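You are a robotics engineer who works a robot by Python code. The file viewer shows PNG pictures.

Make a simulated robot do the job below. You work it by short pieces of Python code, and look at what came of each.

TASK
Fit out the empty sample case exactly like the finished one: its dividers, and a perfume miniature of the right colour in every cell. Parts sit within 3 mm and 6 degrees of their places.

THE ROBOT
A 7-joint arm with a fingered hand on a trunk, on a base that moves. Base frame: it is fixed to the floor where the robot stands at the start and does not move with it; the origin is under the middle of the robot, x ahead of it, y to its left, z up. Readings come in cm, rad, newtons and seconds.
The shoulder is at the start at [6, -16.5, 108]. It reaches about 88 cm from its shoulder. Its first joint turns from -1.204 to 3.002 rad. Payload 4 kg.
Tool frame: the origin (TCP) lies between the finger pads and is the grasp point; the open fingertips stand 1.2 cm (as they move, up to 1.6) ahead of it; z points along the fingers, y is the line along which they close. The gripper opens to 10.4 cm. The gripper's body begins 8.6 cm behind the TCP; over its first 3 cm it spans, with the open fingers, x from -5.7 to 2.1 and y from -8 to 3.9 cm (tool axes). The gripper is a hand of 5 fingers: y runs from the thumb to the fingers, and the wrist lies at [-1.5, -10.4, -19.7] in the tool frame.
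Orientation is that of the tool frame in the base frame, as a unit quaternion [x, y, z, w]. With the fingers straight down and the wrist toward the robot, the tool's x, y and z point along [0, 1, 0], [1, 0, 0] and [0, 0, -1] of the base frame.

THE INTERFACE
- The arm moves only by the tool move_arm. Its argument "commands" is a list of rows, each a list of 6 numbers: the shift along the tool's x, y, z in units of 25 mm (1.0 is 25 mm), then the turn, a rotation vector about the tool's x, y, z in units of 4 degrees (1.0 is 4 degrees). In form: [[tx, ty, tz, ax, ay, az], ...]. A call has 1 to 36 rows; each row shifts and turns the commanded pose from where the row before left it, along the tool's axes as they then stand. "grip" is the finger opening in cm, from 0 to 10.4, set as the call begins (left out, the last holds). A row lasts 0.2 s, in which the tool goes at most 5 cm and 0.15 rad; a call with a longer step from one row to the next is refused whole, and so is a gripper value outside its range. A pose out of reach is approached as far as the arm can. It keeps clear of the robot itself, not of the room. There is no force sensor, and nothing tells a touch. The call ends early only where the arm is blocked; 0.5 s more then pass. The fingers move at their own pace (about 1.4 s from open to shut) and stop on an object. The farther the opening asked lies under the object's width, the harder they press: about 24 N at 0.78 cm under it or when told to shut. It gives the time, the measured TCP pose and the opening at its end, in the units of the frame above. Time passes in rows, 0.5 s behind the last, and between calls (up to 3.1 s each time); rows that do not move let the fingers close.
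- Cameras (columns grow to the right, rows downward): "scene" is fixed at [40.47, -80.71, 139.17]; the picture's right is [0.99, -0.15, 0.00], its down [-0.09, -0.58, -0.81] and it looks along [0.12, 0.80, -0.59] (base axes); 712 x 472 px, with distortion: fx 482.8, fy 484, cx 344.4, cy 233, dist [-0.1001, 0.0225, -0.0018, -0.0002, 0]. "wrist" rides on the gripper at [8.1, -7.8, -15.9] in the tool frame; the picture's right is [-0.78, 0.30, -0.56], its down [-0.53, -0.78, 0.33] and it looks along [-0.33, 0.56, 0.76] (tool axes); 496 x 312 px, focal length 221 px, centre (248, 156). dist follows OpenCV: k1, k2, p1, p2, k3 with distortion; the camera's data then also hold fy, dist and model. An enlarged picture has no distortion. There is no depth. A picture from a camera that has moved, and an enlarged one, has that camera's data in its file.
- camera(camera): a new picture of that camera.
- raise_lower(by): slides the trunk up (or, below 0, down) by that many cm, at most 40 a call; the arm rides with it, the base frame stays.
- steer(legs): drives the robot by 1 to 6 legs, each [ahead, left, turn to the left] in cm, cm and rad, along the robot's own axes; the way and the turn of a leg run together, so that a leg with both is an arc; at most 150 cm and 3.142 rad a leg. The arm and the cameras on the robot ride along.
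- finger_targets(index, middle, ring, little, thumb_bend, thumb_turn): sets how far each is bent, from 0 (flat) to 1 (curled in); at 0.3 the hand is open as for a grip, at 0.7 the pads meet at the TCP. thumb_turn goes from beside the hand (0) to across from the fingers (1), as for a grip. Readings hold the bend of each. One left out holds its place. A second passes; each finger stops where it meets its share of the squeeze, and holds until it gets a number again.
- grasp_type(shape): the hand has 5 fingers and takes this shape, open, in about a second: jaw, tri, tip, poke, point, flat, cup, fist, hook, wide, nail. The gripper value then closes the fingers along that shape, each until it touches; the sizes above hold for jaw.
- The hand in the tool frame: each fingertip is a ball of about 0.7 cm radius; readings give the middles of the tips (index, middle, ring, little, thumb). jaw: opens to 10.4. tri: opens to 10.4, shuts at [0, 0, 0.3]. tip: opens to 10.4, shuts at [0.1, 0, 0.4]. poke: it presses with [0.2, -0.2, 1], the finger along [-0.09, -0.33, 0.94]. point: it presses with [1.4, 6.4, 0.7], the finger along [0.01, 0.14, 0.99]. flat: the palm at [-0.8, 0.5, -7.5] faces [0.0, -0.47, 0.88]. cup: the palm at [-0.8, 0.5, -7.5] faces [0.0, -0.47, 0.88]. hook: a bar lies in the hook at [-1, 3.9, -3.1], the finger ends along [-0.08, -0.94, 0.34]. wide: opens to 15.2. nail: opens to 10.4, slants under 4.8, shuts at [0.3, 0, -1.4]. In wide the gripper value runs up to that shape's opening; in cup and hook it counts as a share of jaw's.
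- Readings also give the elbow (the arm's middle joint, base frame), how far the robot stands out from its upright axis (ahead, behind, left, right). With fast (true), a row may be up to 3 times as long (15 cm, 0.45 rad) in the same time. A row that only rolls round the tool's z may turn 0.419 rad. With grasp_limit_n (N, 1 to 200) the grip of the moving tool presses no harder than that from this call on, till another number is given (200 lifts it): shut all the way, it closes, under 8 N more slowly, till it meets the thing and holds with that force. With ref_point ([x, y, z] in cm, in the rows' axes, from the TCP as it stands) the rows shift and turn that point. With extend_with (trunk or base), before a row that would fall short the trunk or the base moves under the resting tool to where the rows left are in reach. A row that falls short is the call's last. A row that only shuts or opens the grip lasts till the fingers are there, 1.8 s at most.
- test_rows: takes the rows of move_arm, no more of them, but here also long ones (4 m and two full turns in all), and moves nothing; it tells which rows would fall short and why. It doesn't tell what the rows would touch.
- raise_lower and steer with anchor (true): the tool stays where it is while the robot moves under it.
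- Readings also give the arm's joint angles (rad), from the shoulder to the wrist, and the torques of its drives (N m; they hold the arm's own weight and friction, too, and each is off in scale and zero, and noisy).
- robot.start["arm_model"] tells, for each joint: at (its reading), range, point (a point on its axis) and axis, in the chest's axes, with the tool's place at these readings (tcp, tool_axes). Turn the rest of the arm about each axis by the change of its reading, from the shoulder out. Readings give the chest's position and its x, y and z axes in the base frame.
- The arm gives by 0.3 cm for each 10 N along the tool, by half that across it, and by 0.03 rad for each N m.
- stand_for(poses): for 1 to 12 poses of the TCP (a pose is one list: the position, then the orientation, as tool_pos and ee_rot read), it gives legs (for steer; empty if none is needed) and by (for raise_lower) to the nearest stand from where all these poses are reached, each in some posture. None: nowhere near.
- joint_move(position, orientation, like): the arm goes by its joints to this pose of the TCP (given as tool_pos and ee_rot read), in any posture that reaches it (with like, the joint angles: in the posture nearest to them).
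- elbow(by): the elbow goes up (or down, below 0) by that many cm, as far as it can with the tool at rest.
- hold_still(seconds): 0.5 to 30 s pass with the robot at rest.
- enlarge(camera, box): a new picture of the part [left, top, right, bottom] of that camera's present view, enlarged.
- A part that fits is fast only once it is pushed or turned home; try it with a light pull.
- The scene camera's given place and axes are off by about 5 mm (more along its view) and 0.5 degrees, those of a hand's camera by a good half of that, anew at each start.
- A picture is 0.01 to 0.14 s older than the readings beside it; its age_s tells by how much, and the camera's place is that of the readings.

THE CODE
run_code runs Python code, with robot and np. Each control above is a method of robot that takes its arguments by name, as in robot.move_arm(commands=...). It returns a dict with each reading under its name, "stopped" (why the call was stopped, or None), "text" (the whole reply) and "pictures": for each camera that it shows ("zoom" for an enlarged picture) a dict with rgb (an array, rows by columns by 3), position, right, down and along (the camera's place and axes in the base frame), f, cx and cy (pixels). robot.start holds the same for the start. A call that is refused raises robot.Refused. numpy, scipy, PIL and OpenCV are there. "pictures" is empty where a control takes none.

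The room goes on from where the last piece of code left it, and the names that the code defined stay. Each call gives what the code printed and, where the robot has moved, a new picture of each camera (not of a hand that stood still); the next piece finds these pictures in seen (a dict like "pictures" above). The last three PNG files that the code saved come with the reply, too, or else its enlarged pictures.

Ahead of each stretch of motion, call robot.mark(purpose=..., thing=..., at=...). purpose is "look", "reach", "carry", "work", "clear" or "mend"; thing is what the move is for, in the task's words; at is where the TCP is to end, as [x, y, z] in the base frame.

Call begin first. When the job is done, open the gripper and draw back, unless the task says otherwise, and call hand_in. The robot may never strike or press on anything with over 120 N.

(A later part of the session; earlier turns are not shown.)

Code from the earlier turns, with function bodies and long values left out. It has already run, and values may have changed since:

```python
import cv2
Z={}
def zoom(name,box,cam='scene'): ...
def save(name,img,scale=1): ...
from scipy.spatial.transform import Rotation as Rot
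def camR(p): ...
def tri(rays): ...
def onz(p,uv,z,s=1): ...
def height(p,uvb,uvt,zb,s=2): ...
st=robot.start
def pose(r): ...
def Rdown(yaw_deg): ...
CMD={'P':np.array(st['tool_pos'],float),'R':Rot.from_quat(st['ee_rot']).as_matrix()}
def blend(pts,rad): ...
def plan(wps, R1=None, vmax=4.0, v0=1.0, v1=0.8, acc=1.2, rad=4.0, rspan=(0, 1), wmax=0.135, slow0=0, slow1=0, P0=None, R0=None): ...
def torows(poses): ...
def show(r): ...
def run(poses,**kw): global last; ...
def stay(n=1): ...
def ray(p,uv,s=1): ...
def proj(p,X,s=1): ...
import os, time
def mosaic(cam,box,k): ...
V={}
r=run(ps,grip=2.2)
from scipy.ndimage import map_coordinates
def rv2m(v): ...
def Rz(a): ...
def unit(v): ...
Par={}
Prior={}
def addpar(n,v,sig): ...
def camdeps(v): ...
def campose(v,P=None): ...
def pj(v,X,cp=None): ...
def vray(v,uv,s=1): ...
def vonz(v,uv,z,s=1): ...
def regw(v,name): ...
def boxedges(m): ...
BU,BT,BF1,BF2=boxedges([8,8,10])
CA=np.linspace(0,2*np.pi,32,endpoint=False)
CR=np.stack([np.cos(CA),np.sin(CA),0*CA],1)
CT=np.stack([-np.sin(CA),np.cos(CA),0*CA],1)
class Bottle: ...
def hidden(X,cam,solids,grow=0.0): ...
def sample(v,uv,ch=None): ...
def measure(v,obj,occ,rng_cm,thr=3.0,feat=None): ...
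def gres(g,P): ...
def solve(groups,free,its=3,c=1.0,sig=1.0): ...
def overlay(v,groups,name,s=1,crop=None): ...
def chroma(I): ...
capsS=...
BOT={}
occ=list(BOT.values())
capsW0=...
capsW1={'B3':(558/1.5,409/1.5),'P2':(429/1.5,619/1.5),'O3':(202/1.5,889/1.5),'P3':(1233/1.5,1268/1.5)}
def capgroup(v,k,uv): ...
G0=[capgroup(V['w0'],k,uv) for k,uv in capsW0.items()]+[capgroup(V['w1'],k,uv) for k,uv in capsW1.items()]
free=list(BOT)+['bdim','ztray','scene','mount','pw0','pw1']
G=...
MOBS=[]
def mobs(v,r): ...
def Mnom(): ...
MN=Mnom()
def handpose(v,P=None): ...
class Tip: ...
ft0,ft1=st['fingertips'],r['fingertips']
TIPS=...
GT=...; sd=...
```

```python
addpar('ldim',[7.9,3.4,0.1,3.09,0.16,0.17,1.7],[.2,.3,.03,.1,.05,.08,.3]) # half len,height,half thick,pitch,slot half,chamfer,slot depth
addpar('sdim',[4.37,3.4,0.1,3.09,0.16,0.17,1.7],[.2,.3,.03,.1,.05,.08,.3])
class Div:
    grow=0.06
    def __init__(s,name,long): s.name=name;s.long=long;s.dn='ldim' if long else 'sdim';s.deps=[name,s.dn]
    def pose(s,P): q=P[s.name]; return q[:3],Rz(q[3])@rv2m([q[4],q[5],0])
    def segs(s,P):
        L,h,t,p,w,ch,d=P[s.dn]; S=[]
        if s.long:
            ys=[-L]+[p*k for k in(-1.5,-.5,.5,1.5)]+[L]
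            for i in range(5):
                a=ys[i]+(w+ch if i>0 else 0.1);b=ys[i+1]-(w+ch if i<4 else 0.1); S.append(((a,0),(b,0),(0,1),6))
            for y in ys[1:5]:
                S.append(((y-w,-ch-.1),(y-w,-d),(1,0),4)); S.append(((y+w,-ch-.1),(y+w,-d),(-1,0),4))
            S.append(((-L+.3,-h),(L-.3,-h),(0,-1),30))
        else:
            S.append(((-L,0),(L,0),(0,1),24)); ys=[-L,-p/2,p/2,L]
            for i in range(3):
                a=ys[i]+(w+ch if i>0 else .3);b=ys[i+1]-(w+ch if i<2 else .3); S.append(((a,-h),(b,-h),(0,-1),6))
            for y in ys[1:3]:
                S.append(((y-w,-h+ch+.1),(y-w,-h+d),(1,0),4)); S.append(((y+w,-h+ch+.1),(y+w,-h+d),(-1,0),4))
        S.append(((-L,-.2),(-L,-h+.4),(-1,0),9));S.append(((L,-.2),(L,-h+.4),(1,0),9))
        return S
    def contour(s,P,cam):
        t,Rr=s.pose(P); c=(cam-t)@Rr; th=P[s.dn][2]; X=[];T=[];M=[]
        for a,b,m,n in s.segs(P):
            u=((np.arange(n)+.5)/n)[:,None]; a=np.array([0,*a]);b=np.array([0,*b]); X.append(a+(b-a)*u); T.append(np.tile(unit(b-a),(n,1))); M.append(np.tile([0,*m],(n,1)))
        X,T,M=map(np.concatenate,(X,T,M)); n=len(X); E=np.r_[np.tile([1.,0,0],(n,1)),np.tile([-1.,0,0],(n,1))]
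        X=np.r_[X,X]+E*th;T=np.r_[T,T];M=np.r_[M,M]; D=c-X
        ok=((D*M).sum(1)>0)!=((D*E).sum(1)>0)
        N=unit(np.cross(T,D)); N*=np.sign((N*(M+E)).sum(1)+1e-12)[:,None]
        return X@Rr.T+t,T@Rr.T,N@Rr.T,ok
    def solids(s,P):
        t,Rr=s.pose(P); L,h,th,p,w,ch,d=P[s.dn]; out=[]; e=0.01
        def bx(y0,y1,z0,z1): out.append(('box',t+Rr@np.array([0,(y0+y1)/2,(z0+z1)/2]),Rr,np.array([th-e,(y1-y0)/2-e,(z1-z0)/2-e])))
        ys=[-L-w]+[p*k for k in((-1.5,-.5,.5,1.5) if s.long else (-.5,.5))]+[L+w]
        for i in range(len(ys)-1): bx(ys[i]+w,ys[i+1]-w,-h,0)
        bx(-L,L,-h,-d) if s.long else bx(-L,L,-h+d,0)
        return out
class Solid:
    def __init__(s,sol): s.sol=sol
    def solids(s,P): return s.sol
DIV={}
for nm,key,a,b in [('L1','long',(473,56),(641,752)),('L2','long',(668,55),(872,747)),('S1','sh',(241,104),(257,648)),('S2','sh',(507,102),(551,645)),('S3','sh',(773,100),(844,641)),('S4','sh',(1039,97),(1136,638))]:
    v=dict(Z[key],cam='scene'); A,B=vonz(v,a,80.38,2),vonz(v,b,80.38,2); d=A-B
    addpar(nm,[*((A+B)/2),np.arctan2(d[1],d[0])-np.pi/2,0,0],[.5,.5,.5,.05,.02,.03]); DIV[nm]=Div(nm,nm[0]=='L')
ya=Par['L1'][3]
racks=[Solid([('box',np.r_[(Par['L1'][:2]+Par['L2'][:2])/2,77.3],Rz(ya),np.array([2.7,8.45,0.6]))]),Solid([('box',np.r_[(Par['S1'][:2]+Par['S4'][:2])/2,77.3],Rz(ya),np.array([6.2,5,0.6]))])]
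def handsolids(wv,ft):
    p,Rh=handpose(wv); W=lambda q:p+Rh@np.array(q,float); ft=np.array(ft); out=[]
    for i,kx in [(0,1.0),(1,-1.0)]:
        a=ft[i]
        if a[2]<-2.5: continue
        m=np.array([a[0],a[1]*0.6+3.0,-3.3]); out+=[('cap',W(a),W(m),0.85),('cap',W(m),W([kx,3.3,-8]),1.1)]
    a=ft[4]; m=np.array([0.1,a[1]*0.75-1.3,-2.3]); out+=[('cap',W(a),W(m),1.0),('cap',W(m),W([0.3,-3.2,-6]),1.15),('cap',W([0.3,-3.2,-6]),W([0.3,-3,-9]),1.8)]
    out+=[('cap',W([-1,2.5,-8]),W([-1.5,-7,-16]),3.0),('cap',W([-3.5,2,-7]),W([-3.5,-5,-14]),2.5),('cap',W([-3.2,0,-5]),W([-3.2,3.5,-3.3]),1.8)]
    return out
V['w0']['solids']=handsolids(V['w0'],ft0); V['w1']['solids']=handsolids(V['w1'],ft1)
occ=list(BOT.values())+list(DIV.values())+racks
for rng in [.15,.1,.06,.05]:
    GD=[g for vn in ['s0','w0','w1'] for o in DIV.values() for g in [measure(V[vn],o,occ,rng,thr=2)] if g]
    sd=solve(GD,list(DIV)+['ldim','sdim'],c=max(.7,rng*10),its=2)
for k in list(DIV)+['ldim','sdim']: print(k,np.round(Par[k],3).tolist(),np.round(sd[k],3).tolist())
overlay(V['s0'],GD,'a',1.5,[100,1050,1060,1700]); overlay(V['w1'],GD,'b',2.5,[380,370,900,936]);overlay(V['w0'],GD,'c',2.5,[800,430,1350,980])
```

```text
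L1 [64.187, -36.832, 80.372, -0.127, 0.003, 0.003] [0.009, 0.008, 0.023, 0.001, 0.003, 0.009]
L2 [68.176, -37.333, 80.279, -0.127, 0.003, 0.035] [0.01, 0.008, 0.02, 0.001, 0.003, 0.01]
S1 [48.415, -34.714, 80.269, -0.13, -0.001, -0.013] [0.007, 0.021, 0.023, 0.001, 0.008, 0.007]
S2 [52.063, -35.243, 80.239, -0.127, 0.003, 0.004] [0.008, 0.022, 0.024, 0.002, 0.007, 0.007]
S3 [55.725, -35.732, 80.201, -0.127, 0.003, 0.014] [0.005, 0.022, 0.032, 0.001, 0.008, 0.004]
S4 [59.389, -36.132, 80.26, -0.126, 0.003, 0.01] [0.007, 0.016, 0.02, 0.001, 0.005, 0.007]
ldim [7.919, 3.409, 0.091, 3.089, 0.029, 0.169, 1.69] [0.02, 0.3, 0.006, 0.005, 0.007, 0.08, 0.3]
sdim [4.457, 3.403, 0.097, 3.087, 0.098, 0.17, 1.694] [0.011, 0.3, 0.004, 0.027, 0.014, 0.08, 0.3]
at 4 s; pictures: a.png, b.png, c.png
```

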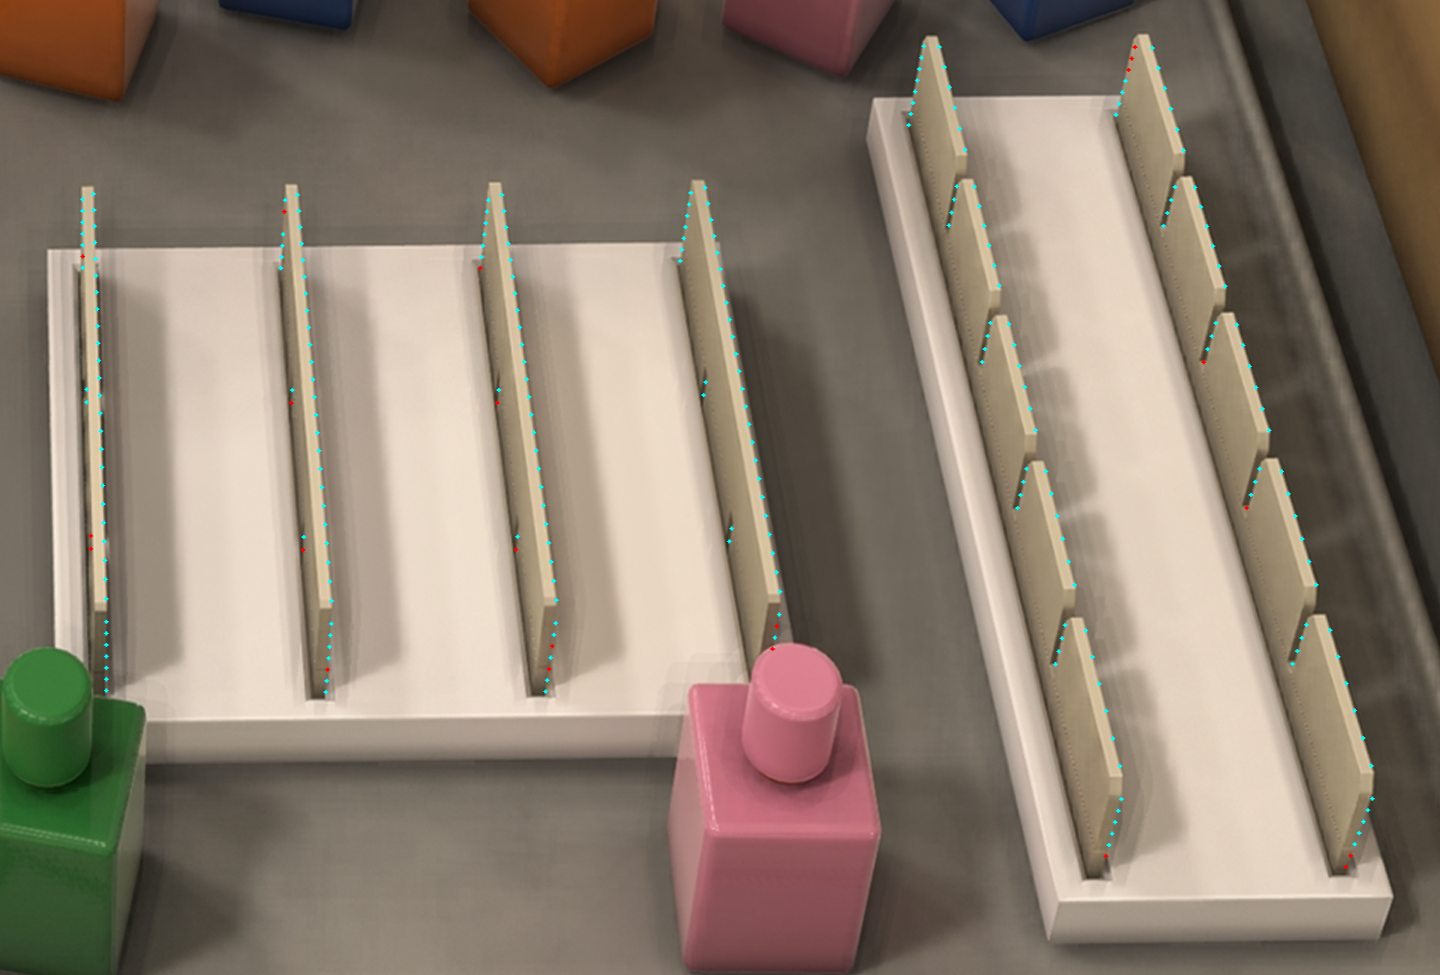

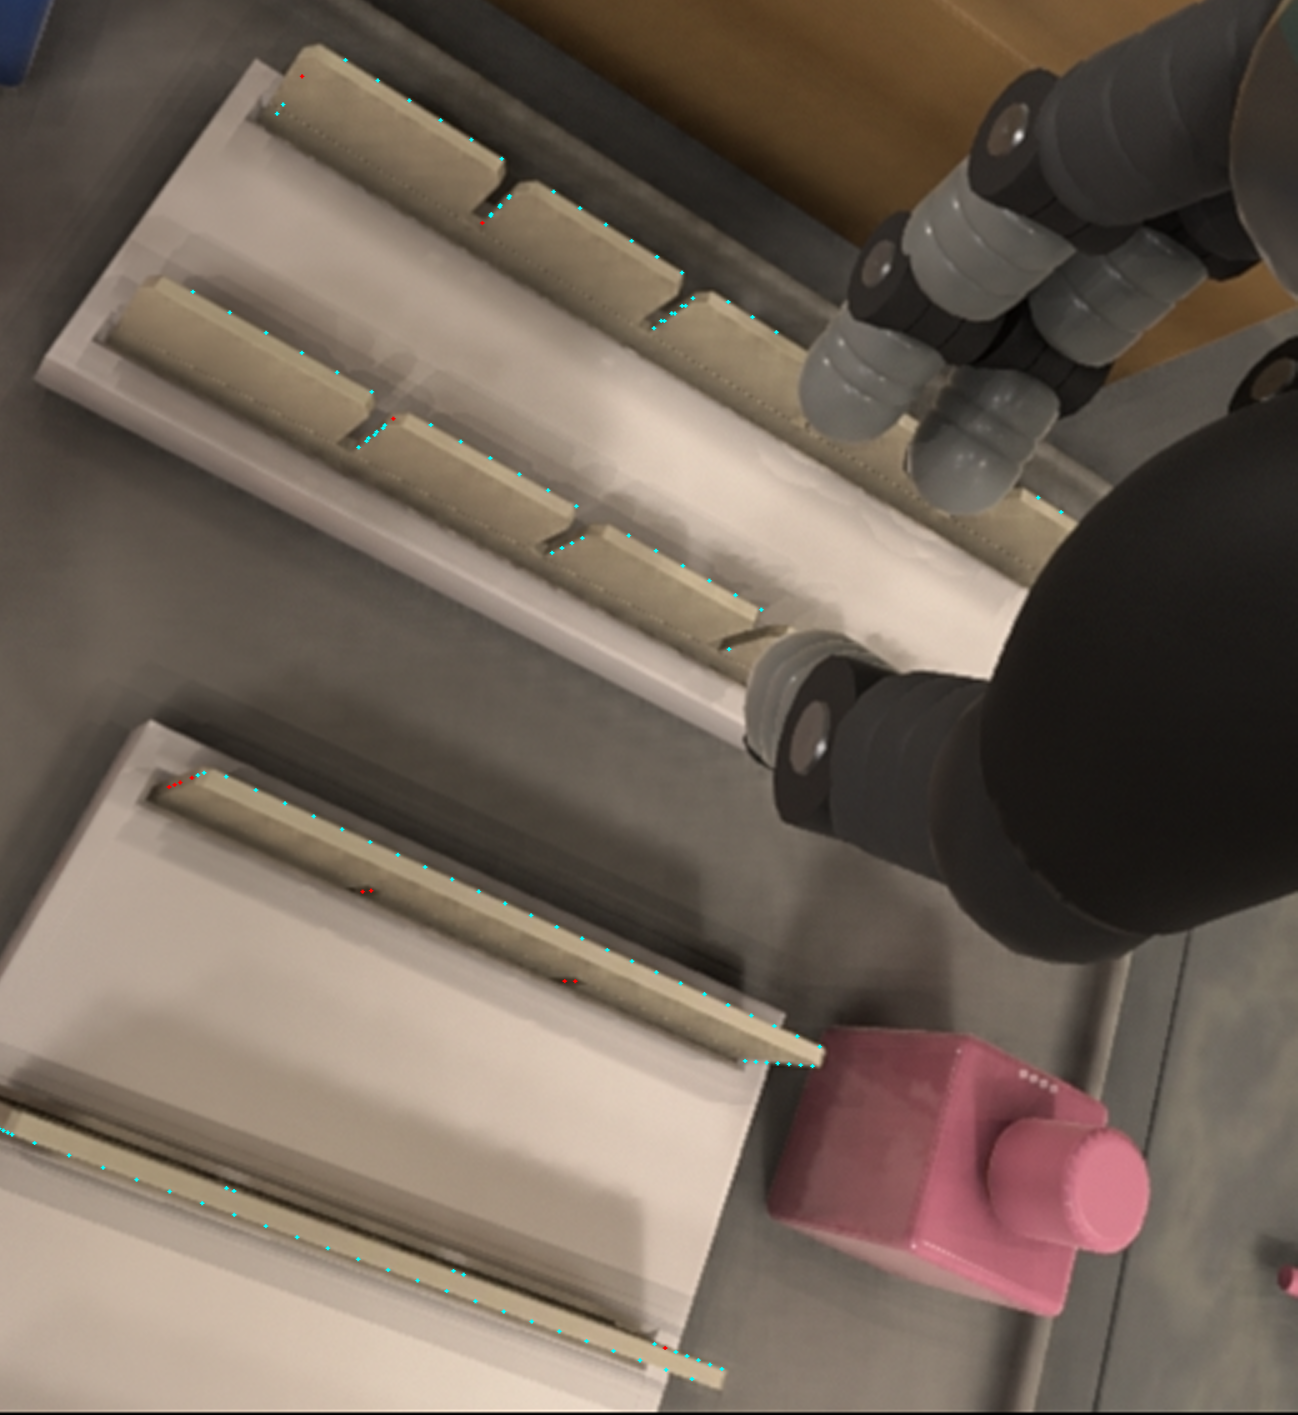

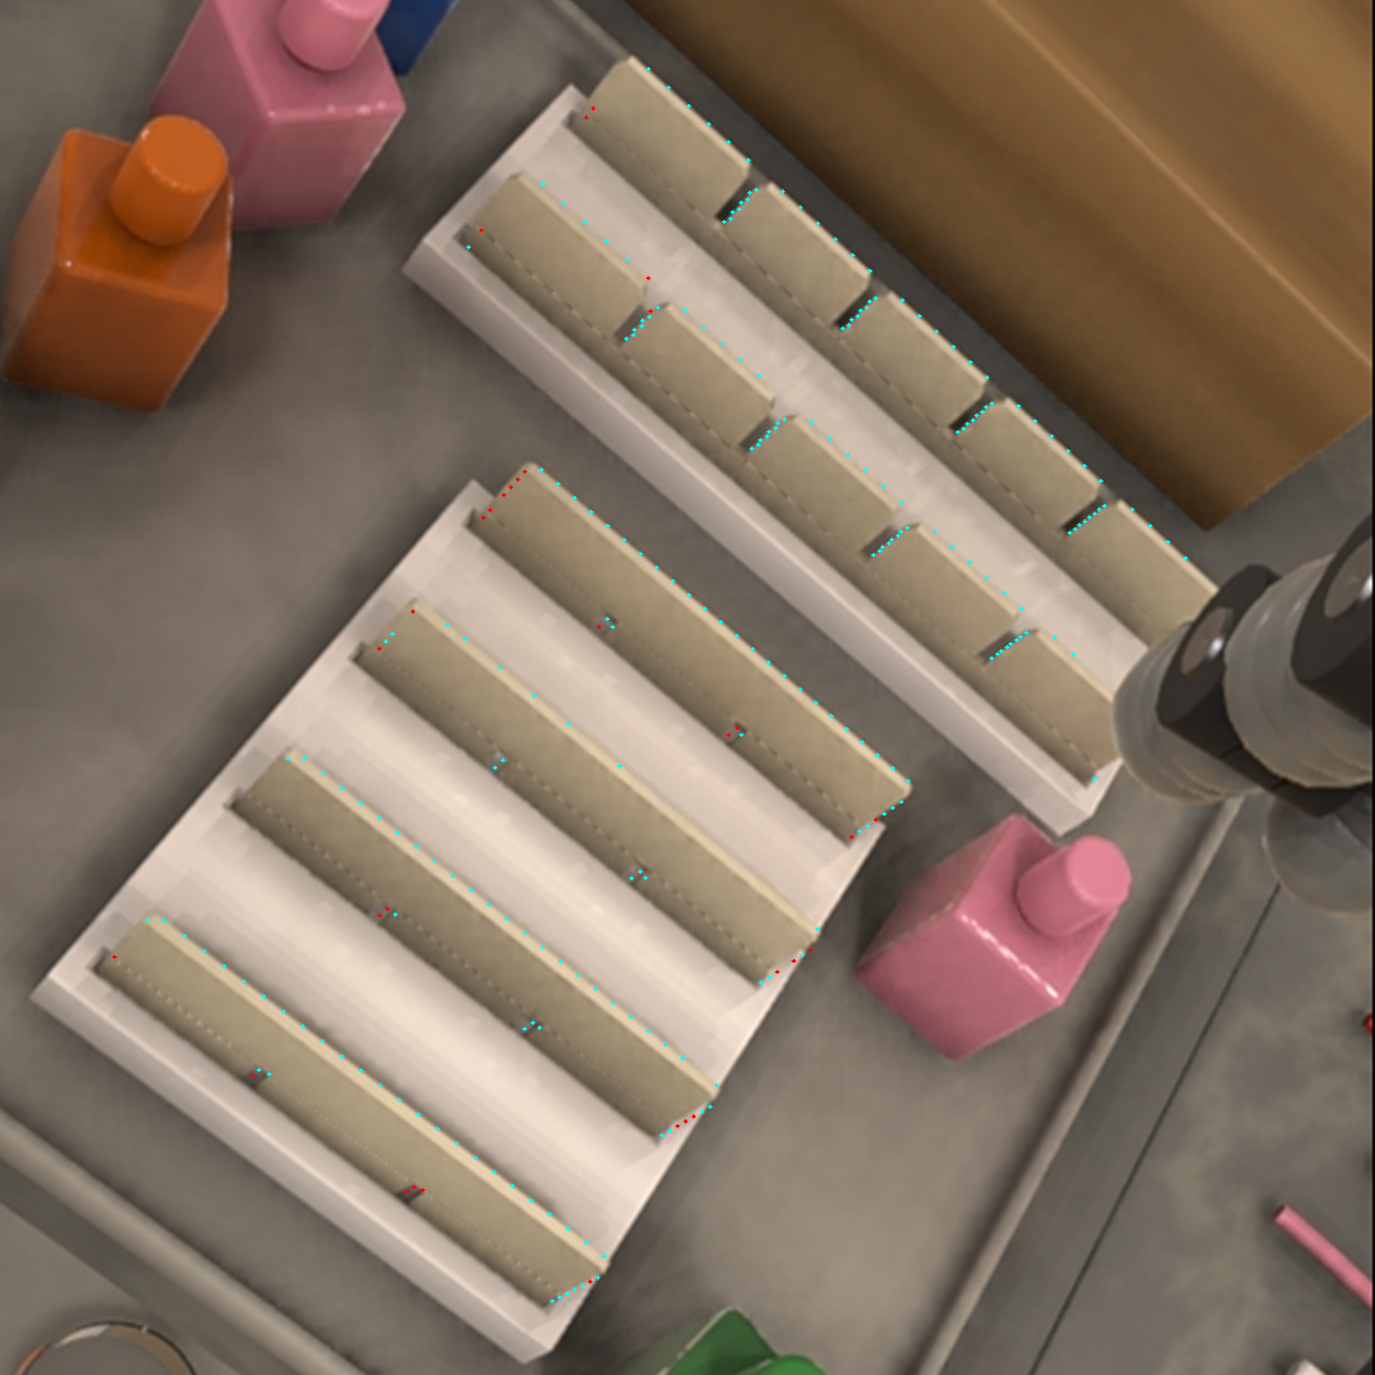

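```python
from scipy.ndimage import uniform_filter1d
def divfeat(I):
    G=np.linalg.norm(I[:,2:]-I[:,:-2],axis=2)
    F=(I[...,1]-0.5*I[...,0]-0.5*I[...,2]); Fp=np.pad(uniform_filter1d(F,3,axis=1,mode='nearest'),((0,0),(4,4)),mode='edge')
    dF=(Fp[:,:-8]-Fp[:,8:])[:,1:-1]
    return (G+3*np.maximum(F[:,:-2]-F[:,2:],0))*np.clip(dF/5,0,1)
Div.feat=staticmethod(divfeat)
Par['ldim'][4]=.15;Par['sdim'][4]=.15
for k in DIV: Par[k][2]=80.27
for rng in [.2,.12,.08,.05]:
    GD=[g for vn in ['s0','w0','w1'] for o in DIV.values() for g in [measure(V[vn],o,occ,rng,thr=2)] if g]
    sd=solve(GD,list(DIV)+['ldim','sdim'],c=max(.7,rng*10),its=2)
for k in list(DIV)+['ldim','sdim']: print(k,np.round(Par[k],3).tolist(),np.round(sd[k],3).tolist())
overlay(V['w1'],GD,'b',2.5,[380,370,900,936])
# case: origin at the middle of the rim's plane
addpar('cdim',[5.27,8.72,0.72,3.1,0.6,0.35,0.25,3.09,0.15],[.2,.2,.1,.2,.2,.15,.15,.02,.05]) # half w, half l, wall, height, floor, pad thick, pad drop, pitch, groove half
class Case:
    grow=0.05
    def __init__(s,name): s.name=name;s.deps=[name,'cdim']
    def pose(s,P): q=P[s.name]; return q[:3],Rz(q[3])
    def segs(s,P):
        W,L,t,H,fl,pt,pd,p,g=P['cdim']; S=[]
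        for k in(-1,1):
            S+=[((k*W,-L,0),(k*W,L,0),(k,0,1),30),((-W,k*L,0),(W,k*L,0),(0,k,1),20),((k*(W-t),-L+t+.5,0),(k*(W-t),L-t-.5,0),(-k,0,1),30),((-W+t,k*(L-t),0),(W-t,k*(L-t),0),(0,-k,1),20)]
            S+=[((k*W,-L,-H),(k*W,L,-H),(k,0,-1),20),((-W,k*L,-H),(W,k*L,-H),(0,k,-1),14)]
            for j in(-1,1):
                S+=[((k*W,j*L,-.1),(k*W,j*L,-H+.1),(k,j,0),7)]
        return S
    def contour(s,P,cam):
        t,Rr=s.pose(P); X=[];T=[];M=[]
        for a,b,m,n in s.segs(P):
            u=((np.arange(n)+.5)/n)[:,None]; a=np.array(a,float);b=np.array(b,float); X.append(a+(b-a)*u); T.append(np.tile(unit(b-a),(n,1))); M.append(np.tile(m,(n,1)))
        X,T,M=map(np.concatenate,(X,T,M)); c=(cam-t)@Rr; D=c-X
        sg=np.sign(D*M); ok=(sg.max(1)>0)&(sg.min(1)<0)
        if getattr(s,'inner',False): ok|=(sg.sum(1)==2)&(M[:,2]>0)
        N=unit(np.cross(T,D)); N*=np.sign((N*M).sum(1)+1e-12)[:,None]
        return X@Rr.T+t,T@Rr.T,N@Rr.T,ok
    def solids(s,P):
        t,Rr=s.pose(P); W,L,w,H,fl,pt,pd,p,g=P['cdim']; e=0.02; out=[]
        for c,h in [((W-w/2,0,-H/2),(w/2,L,H/2)),((-W+w/2,0,-H/2),(w/2,L,H/2)),((0,L-w/2,-H/2),(W,w/2,H/2)),((0,-L+w/2,-H/2),(W,w/2,H/2)),((0,0,-H+fl/2),(W,L,fl/2))]:
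            out.append(('box',t+Rr@np.array(c),Rr,np.array(h)-e))
        return out
ve=dict(Z['emp'],cam='scene'); vf=dict(Z['fin'],cam='scene')
for uv in [(467,882)]: print(vonz(ve,uv,76.45,2))
print('tri',tri([vray(ve,(467,882),2),vray(V['w0'],(408,13))]), tri([vray(V['s0'],(812,586)),vray(V['w0'],(604,19))]),tri([vray(V['s0'],(1186,1665)),vray(V['w0'],(1288,641))]))
A,B,C=[vonz(ve,uv,79.55,2) for uv in [(484,724),(288,178),(858,160)]]; print(A,B,C)
addpar('case',[*((A+C)/2),np.arctan2(*(B-A)[[1,0]])-np.pi/2],[1,1,.1,.1])
A,B,C=[vonz(vf,uv,79.55,2) for uv in [(406,751),(372,274),(897,272)]]; print(A,B,C)
addpar('fcase',[*((A+C)/2),np.arctan2(*(B-A)[[1,0]])-np.pi/2],[1,1,.1,.1])
CASE=Case('case');FCASE=Case('fcase')
q=vonz(V['s0'],(838,432),83.4); print('board corner',q)
board=Solid([('box',q+Rz(-.127)@np.array([10,-21.5,-3.5]),Rz(-.127),np.array([10,21.5,3.5]))])
fb=Solid([('box',Par['fcase'][:3]+[0,0,0],Rz(Par['fcase'][3]),np.array([4.45,7.55,1.6])),('box',Par['fcase'][:3]+[0,0,2.5],Rz(Par['fcase'][3]),np.array([3.8,6.9,1.0]))])
for rng in [.2,.12,.08]:
    GC=[measure(V['s0'],o,[board,fb],rng,thr=2) for o in (CASE,FCASE)]
    sd=solve(GC,['case','fcase','cdim'],c=max(.7,rng*10),its=2)
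for k in ['case','fcase','cdim']: print(k,np.round(Par[k],3).tolist(),np.round(sd[k],3).tolist())
overlay(V['s0'],GC,'a',2,[170,100,900,560])
```

```text
L1 [64.22, -36.704, 80.316, -0.128, -0.0, -0.009] [0.008, 0.007, 0.021, 0.001, 0.003, 0.007]
L2 [68.187, -37.213, 80.28, -0.129, -0.0, 0.001] [0.009, 0.006, 0.018, 0.001, 0.003, 0.008]
S1 [48.425, -34.668, 80.267, -0.129, -0.002, -0.003] [0.006, 0.015, 0.023, 0.001, 0.007, 0.006]
S2 [52.077, -35.141, 80.247, -0.128, 0.002, -0.003] [0.007, 0.015, 0.023, 0.001, 0.007, 0.006]
S3 [55.739, -35.606, 80.222, -0.128, 0.002, 0.004] [0.004, 0.014, 0.02, 0.001, 0.006, 0.004]
S4 [59.398, -36.077, 80.262, -0.128, 0.001, 0.007] [0.007, 0.013, 0.021, 0.001, 0.005, 0.006]
ldim [7.988, 3.399, 0.095, 3.092, 0.133, 0.17, 1.702] [0.009, 0.3, 0.005, 0.004, 0.005, 0.08, 0.3]
sdim [4.492, 3.399, 0.095, 3.091, 0.148, 0.17, 1.702] [0.006, 0.3, 0.003, 0.021, 0.011, 0.08, 0.3]
[70.72   1.398 76.45 ]
tri (array([70.786,  1.568, 76.328]), [0.007920784848855314, 0.007920784848824535]) (array([77.879, -2.377, 76.211]), [0.03797199701699342, 0.037971997017004794]) (array([ 72.074, -45.901,  76.58 ]), [0.08081490360301356, 0.08081490360298946])
[70.698  1.482 79.55 ] [72.016 18.909 79.55 ] [82.591 18.134 79.55 ]
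[57.029  8.979 79.55 ] [59.277 26.421 79.55 ] [69.84  25.078 79.55 ]
board corner [77.56 -2.82 83.4 ]
case [76.687, 9.885, 79.495, -0.077] [0.047, 0.119, 0.078, 0.001]
fcase [63.383, 16.957, 79.609, -0.126] [0.03, 0.125, 0.078, 0.001]
cdim [5.271, 8.736, 0.696, 3.345, 0.6, 0.35, 0.25, 3.09, 0.15] [0.008, 0.017, 0.011, 0.017, 0.2, 0.15, 0.15, 0.02, 0.05]
at 4 s; pictures: b.png, a.png
```

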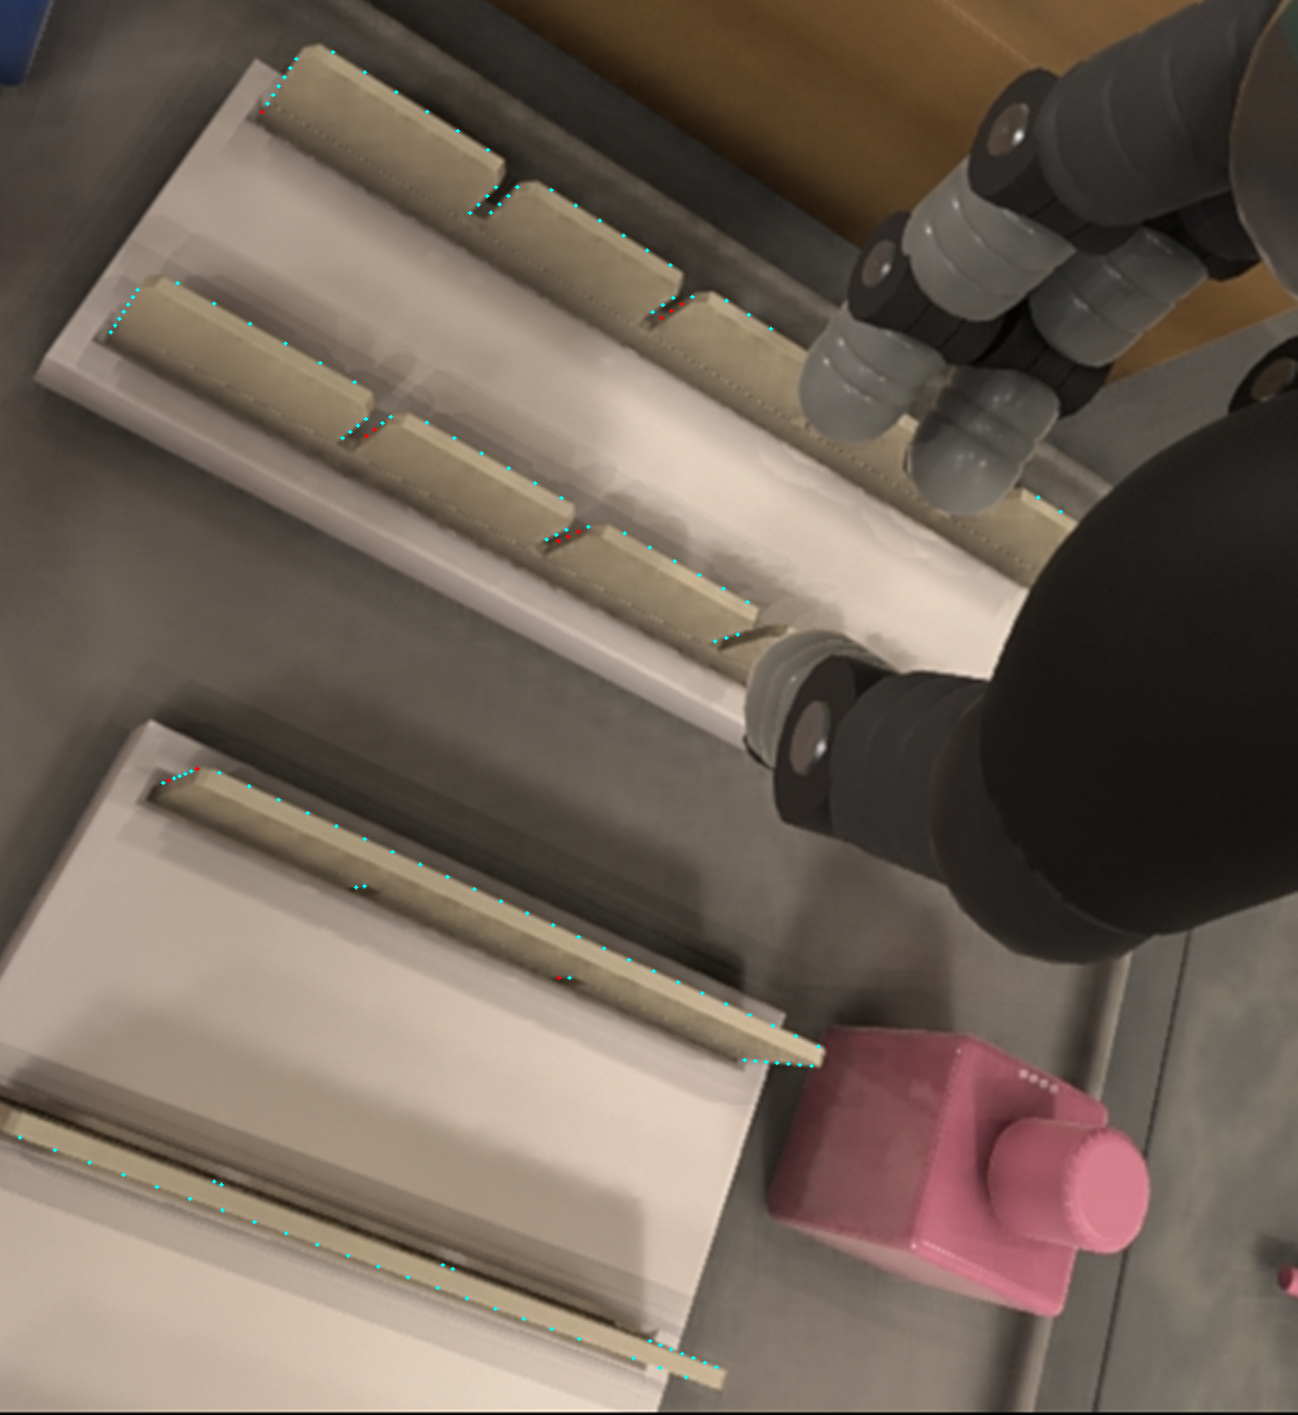

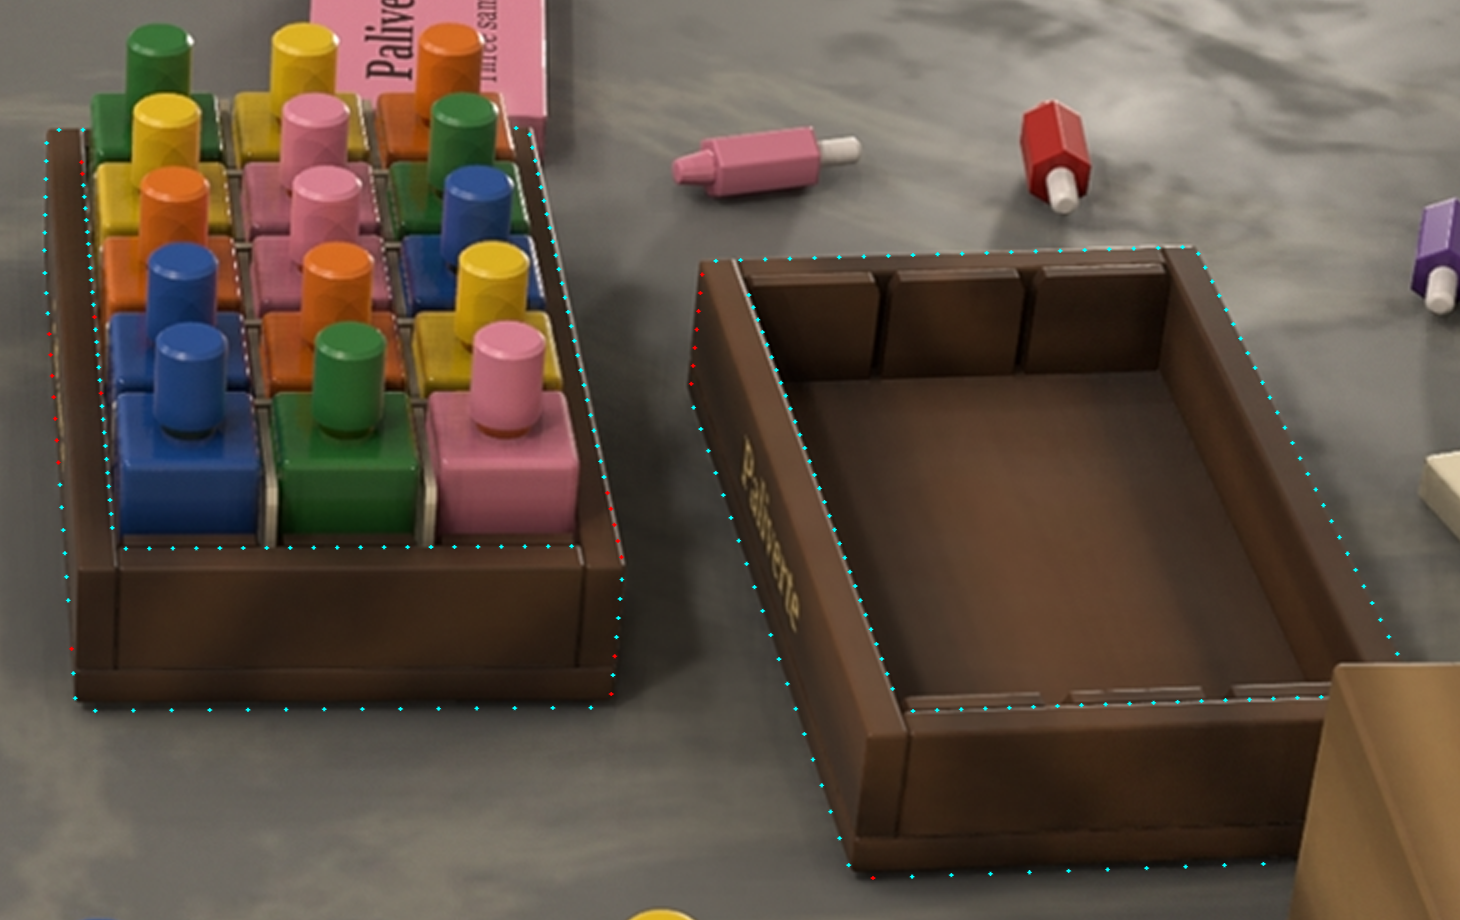

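```python
AM=st['arm_model']; q0=np.array(AM['at']); AP=np.array(AM['point']); AA=unit(np.array(AM['axis'])); LIM=np.array(AM['range'])
print(np.array(AM['tool_axes']))
def fk(q):
    Rr=np.eye(3);t=np.zeros(3);pts=[];axs=[]
    for i in range(7):
        pts.append(Rr@AP[i]+t);axs.append(Rr@AA[i]); Ri=rv2m(AA[i]*(q[i]-q0[i])); t=Rr@(AP[i]-Ri@AP[i])+t; Rr=Rr@Ri
    return Rr@np.array(AM['tcp'])+t,Rr@np.array(AM['tool_axes']).T,np.array(pts),np.array(axs)
p_,R_,pts,_=fk(np.array(r['joint angles'])); print(np.array(r['chest position'])+np.array(r['chest axes']).T@p_,r['tool_pos'])
def ik(P,Rt,q):
    q=q.copy(); mid=LIM.mean(1); hw=(LIM[:,1]-LIM[:,0])/2
    for it in range(120):
        p,Rr,pts,axs=fk(q); e=np.r_[(P-p)/30,Rot.from_matrix(Rt@Rr.T).as_rotvec()]
        J=np.r_[np.cross(axs,p-pts).T/30,axs.T]; Ji=J.T@np.linalg.inv(J@J.T+1e-4*np.eye(6))
        dq=Ji@e+(np.eye(7)-Ji@J)@(-0.3*((q-mid)/hw)**5/hw); dq*=min(1,0.3/np.abs(dq).max()); q=np.clip(q+dq,LIM[:,0],LIM[:,1])
    return q,np.linalg.norm(e),np.minimum(q-LIM[:,0],LIM[:,1]-q)
poses=[((64.2,-36.7,80),-7),((48.4,-34.7,80),-7),((68.2,-37.2,80),-7),((78.3,9.8,80.5),-4),((77.2,14.5,80.5),86),((76.4,5.2,80.5),86),((80.3,15.8,82.5),41),((46.5,-42,82.3),21),((49.8,-23.5,82.3),15),((54.6,-6.9,82.3),60),((70.7,-14.7,82.3),80),((62,-15,90),40)]
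print(robot.stand_for(poses=[list(map(float,p))+Rot.from_matrix(Rdown(y)).as_quat().tolist() for p,y in poses]))
for b in [(0,0,0,108),(10,0,0,108),(12,5,0,108),(14,0,0,108),(14,8,0,108),(14,5,-.13,108),(12,8,-.3,108),(14,0,0,100),(14,5,0,115)]:
    out=[]
    for p,y in poses:
        Rb=Rz(b[2]); q,e,m=ik(Rb.T@(np.array(p)-[b[0],b[1]-.4,b[3]]),Rb.T@Rdown(y),np.array(r['joint angles']))
        out.append('%s%.2f/j%d/e%.1f'%('X' if e>0.003 else '',m.min(),m.argmin()+1,q[3]))
    print(b,' '.join(out))
```

```text
[[ 0.     1.    -0.006]
 [ 1.    -0.     0.001]
 [ 0.001 -0.006 -1.   ]]
[ 63.756 -36.644  85.233] [63.74, -37.0, 85.12]
{'stopped': None, 'text': 'legs: [[22.5, 15.0, 0.0]]\nby: 0.0', 'legs': [[22.5, 15.0, 0.0]], 'by': 0.0, 'pictures': {}}
(0, 0, 0, 108) 0.08/j1/e1.4 0.47/j4/e2.0 X0.00/j1/e1.2 X0.00/j1/e1.2 X0.00/j1/e0.8 X0.00/j1/e0.8 X0.00/j1/e1.0 0.72/j4/e1.8 0.39/j1/e2.1 X0.00/j1/e1.8 X0.00/j1/e0.8 0.11/j1/e1.6
(10, 0, 0, 108) 0.36/j1/e1.8 0.18/j4/e2.3 0.24/j1/e1.7 X0.00/j1/e1.5 X0.00/j1/e1.1 X0.00/j1/e1.1 X0.00/j1/e1.3 0.47/j4/e2.0 0.10/j4/e2.4 0.16/j1/e2.1 X0.00/j1/e1.3 0.33/j2/e2.0
(12, 5, 0, 108) 0.49/j1/e1.8 0.25/j4/e2.3 0.33/j1/e1.6 X0.00/j1/e1.5 X0.00/j1/e1.2 X0.00/j1/e1.2 X0.00/j1/e1.3 0.59/j4/e1.9 0.13/j4/e2.4 0.28/j1/e2.2 X0.00/j1/e1.3 0.47/j1/e2.0
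(14, 0, 0, 108) 0.51/j1/e2.0 0.09/j4/e2.4 0.36/j1/e1.8 X0.00/j1/e1.6 X0.00/j1/e1.3 X0.00/j1/e1.3 X0.00/j1/e1.4 0.39/j4/e2.1 X0.00/j4/e2.5 0.21/j1/e2.3 X0.00/j1/e1.5 0.39/j4/e2.1
(14, 8, 0, 108) 0.66/j1/e1.8 0.29/j4/e2.2 0.41/j1/e1.6 X0.00/j1/e1.6 X0.00/j1/e1.2 X0.00/j1/e1.2 X0.00/j1/e1.4 0.55/j2/e1.9 0.14/j4/e2.4 0.27/j4/e2.2 X0.00/j1/e1.4 0.47/j4/e2.0
(14, 5, -0.13, 108) 0.32/j1/e1.8 0.24/j4/e2.3 0.21/j1/e1.6 X0.00/j1/e1.6 X0.00/j1/e1.3 X0.00/j1/e1.2 X0.00/j1/e1.4 0.57/j4/e1.9 0.12/j4/e2.4 0.18/j1/e2.2 X0.00/j1/e1.3 0.34/j2/e2.0
(12, 8, -0.3, 108) 0.07/j1/e1.6 0.42/j4/e2.1 X0.00/j1/e1.4 X0.00/j1/e1.6 X0.00/j1/e1.3 X0.00/j1/e1.2 X0.00/j1/e1.4 0.65/j1/e1.8 0.30/j4/e2.2 0.02/j1/e2.0 X0.00/j1/e1.1 0.13/j1/e1.8
(14, 0, 0, 100) 0.53/j4/e2.0 0.05/j4/e2.5 0.56/j2/e1.8 X0.00/j1/e1.6 X0.00/j1/e1.2 X0.00/j1/e1.2 X0.00/j1/e1.4 0.37/j4/e2.1 X0.00/j4/e2.5 0.22/j4/e2.3 0.04/j1/e1.5 0.43/j4/e2.1
(14, 5, 0, 115) 0.28/j1/e1.8 0.30/j4/e2.2 0.15/j1/e1.6 X0.00/j1/e1.6 X0.00/j1/e1.3 X0.00/j1/e1.3 X0.00/j1/e1.4 0.61/j4/e1.9 0.15/j4/e2.4 0.11/j1/e2.2 X0.00/j1/e1.4 0.38/j1/e2.1
at 4 s; pictures: scene, wrist
```

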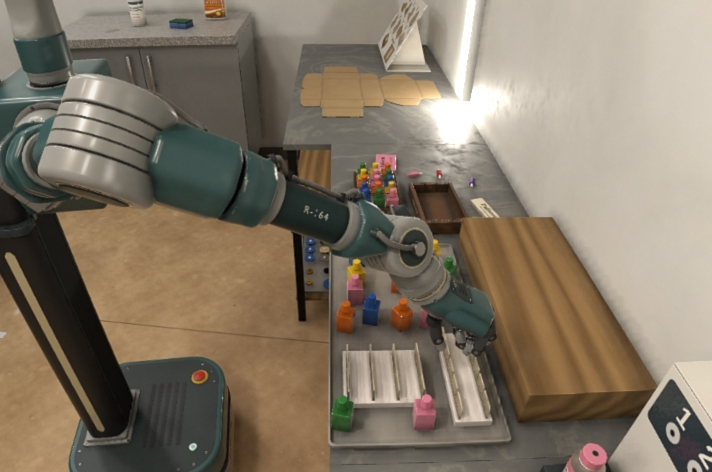

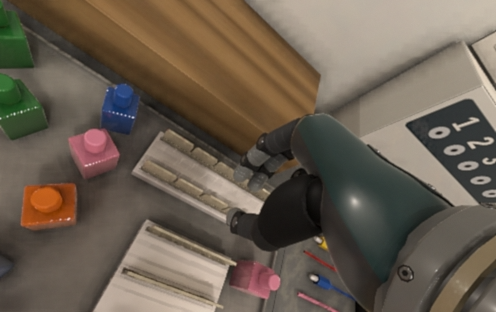

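```python
from scipy.optimize import minimize
def ikm(P,Rt,q):
    def con(x):
        p,Rr,_,_=fk(x[:7]); return np.r_[(P-p)/30,Rot.from_matrix(Rt@Rr.T).as_rotvec()]
    def jac(x):
        p,Rr,pts,axs=fk(x[:7]); return np.c_[-np.r_[np.cross(axs,p-pts).T/30,axs.T],np.zeros(6)]
    Ai=np.r_[np.c_[np.eye(7),-np.ones(7)],np.c_[-np.eye(7),-np.ones(7)]]; bi=np.r_[-LIM[:,0],LIM[:,1]]
    o=minimize(lambda x:-x[7],np.r_[q,0],jac=lambda x:-np.eye(8)[7],constraints=[dict(type='eq',fun=con,jac=jac),dict(type='ineq',fun=lambda x:Ai@x+bi,jac=lambda x:Ai)],method='SLSQP',options=dict(maxiter=40,ftol=1e-4))
    return o.x[:7],(o.x[7] if np.linalg.norm(con(o.x))<2e-3 else -9)
qc=np.array(r['joint angles']); qalt=np.array([1.2,0.8,-1.3,1.4,1.0,-1.0,0.5])
def evalb(b,qs):
    out=[];Q=[]
    for p,y in poses:
        Rb=Rz(b[2]); q,m=ikm(Rb.T@(np.array(p)-[b[0],b[1]-.4,b[3]]),Rb.T@Rdown(y),qs); out.append(m);Q.append(q)
    return np.array(out),np.array(Q)
t0=time.time();res=[]
for bx in(8,14,19):
  for by in(0,8,16):
    for h in(0,0.3):
      for z in(80,88,96):
        m,Q=evalb((bx,by,h,z),qc); res.append((m.min(),(bx,by,h,z),m))
res.sort(key=lambda x:-x[0])
for x in res[:14]: print(x[1],np.round(x[2],2))
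print(time.time()-t0)
for b in [(14,8,0,108),(19,10,0,108),(14,8,0,118),(14,8,.3,108)]:
    m,Q=evalb(b,qalt); print(b,np.round(m,2)); print(Q[[0,4]])
```

```text
(14, 16, 0.3, 96) [0.57 0.15 0.69 0.27 0.16 0.23 0.22 0.24 0.21 0.29 0.58 0.43]
(14, 8, 0.3, 88) [0.64 0.27 0.73 0.14 0.09 0.25 0.09 0.3  0.2  0.24 0.55 0.4 ]
(19, 16, 0, 96) [ 0.81  0.37  0.94  0.01 -0.05  0.08 -0.03  0.34  0.25  0.22  0.3   0.54]
(14, 8, 0.3, 96) [ 0.57 -0.06  0.68  0.11  0.06  0.19  0.08  0.21  0.1   0.16  0.54  0.45]
(8, 8, 0.3, 96) [ 0.74  0.28  0.86  0.04 -0.07  0.05 -0.02  0.34  0.23  0.35  0.32  0.64]
(14, 0, 0.3, 88) [ 0.51  0.1   0.64 -0.04 -0.07  0.12 -0.08  0.29  0.02  0.19  0.5   0.49]
(19, 8, 0.3, 96) [ 0.42 -0.12  0.54  0.16  0.14  0.3   0.14  0.12  0.02  0.01  0.66  0.25]
(14, 16, 0, 96) [ 0.95  0.51  0.69 -0.05 -0.15 -0.03 -0.11  0.62  0.28  0.37  0.18  0.7 ]
(14, 0, 0.3, 96) [ 0.45  0.03  0.58 -0.05 -0.08  0.09 -0.08  0.16 -0.16  0.09  0.48  0.35]
(14, 16, 0, 88) [ 0.76  0.16  0.71 -0.04 -0.16 -0.01 -0.12  0.62  0.24  0.45  0.24  0.68]
(19, 8, 0, 88) [ 0.63  0.25  0.75 -0.16 -0.2   0.   -0.21  0.25  0.13  0.2   0.34  0.54]
(14, 16, 0, 80) [ 0.75  0.61  0.65 -0.07 -0.23 -0.05 -0.19  0.14  0.56  0.59  0.26  0.56]
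(19, 0, 0.3, 96) [ 0.31 -0.28  0.43 -0.02 -0.    0.18 -0.02  0.06 -0.2  -0.07  0.64  0.2 ]
(14, 8, 0, 96) [ 0.72  0.26  0.7  -0.21 -0.29 -0.12 -0.28  0.43  0.11  0.27  0.19  0.56]
12.910522222518921
(14, 8, 0, 108) [0.74 0.29 0.88 0.76 0.67 0.89 0.7  0.55 0.14 0.27 0.82 0.47]
[[ 0.984  1.534 -1.22   1.772  1.19  -0.756  0.529]
 [ 1.437  0.273 -1.571  0.998  1.995 -1.035 -0.938]]
(19, 10, 0, 108) [0.65 0.27 0.78 0.77 0.84 0.95 0.84 0.43 0.08 0.13 0.83 0.34]
[[ 0.865  1.696 -1.196  1.862  1.249 -0.635  0.5  ]
 [ 1.424  0.444 -1.571  1.319  1.898 -0.971 -0.776]]
(14, 8, 0, 118) [0.86 0.43 1.01 0.72 0.6  0.83 0.66 0.7  0.26 0.39 0.9  0.5 ]
[[ 0.821  1.425 -1.29   1.65   1.    -0.547  0.665]
 [ 1.273  0.2   -1.571  0.834  1.98  -0.955 -1.099]]
(14, 8, 0.3, 108) [ 0.61 -2.22  0.72  0.78  1.    0.94  1.02 -5.37 -1.6   0.16  0.82  0.36]
[[ 1.147  1.956 -1.571  1.835  1.296 -0.55   0.519]
 [ 1.351  0.737 -1.443  1.298  1.865 -1.01  -0.788]]
at 4 s; pictures: none, as the robot has not moved
```

```python
def herr(v):
    p,Rh=handpose(v); return p-CMD['P'],Rot.from_matrix(Rh@CMD['R'].T).as_rotvec()
ep,er=herr(V['w1']); print(ep,np.degrees(er))
q=Par['L1']; tgt=np.array([q[0],q[1],79.95]); Rt=Rdown(np.degrees(q[3]))
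robot.mark(purpose='reach',thing='first long divider',at=tgt.tolist())
ps=plan([tgt-ep+[0,0,2.0],tgt-ep],rv2m(-er)@Rt,vmax=1.6,v1=0.5,rad=2,rspan=(0,.6))
r=run(ps)
r=run(stay(1),grip=0,grasp_limit_n=12); print(r['fingertips'])
def wview(name,box,k,r):
    v=mosaic('wrist',box,k); regw(v,'p'+name); v['read']=r; v['cmd']=dict(CMD); v['solids']=handsolids(v,r['fingertips']); V[name]=v; mobs(v,r); return v
v=wview('w2',[60,60,310,290],3,r); print(herr(v)); save('a',v['rgb'],2)
```

```text
[ 0.023 -0.17   0.197] [0.167 0.073 0.135]
t 5.4 stop None pos [ 64.24 -36.56  79.96] err [ 0.043 -0.026  0.207] rerr [-0.081  0.007 -0.216] open 2.18
t 6.7 stop None pos [ 64.27 -36.56  79.98] err [ 0.073 -0.026  0.227] rerr [-0.081  0.007 -0.378] open 0.0
[[0.91, 0.47, 0.4], [-0.82, 0.52, 0.29], [-2.43, -0.71, -5.63], [-3.66, -0.86, -6.24], [0.01, -0.79, 0.31]]
(array([0.193, 0.04 , 0.085]), array([-0.   ,  0.001, -0.004]))
at 7 s; pictures: scene, wrist, a.png
```

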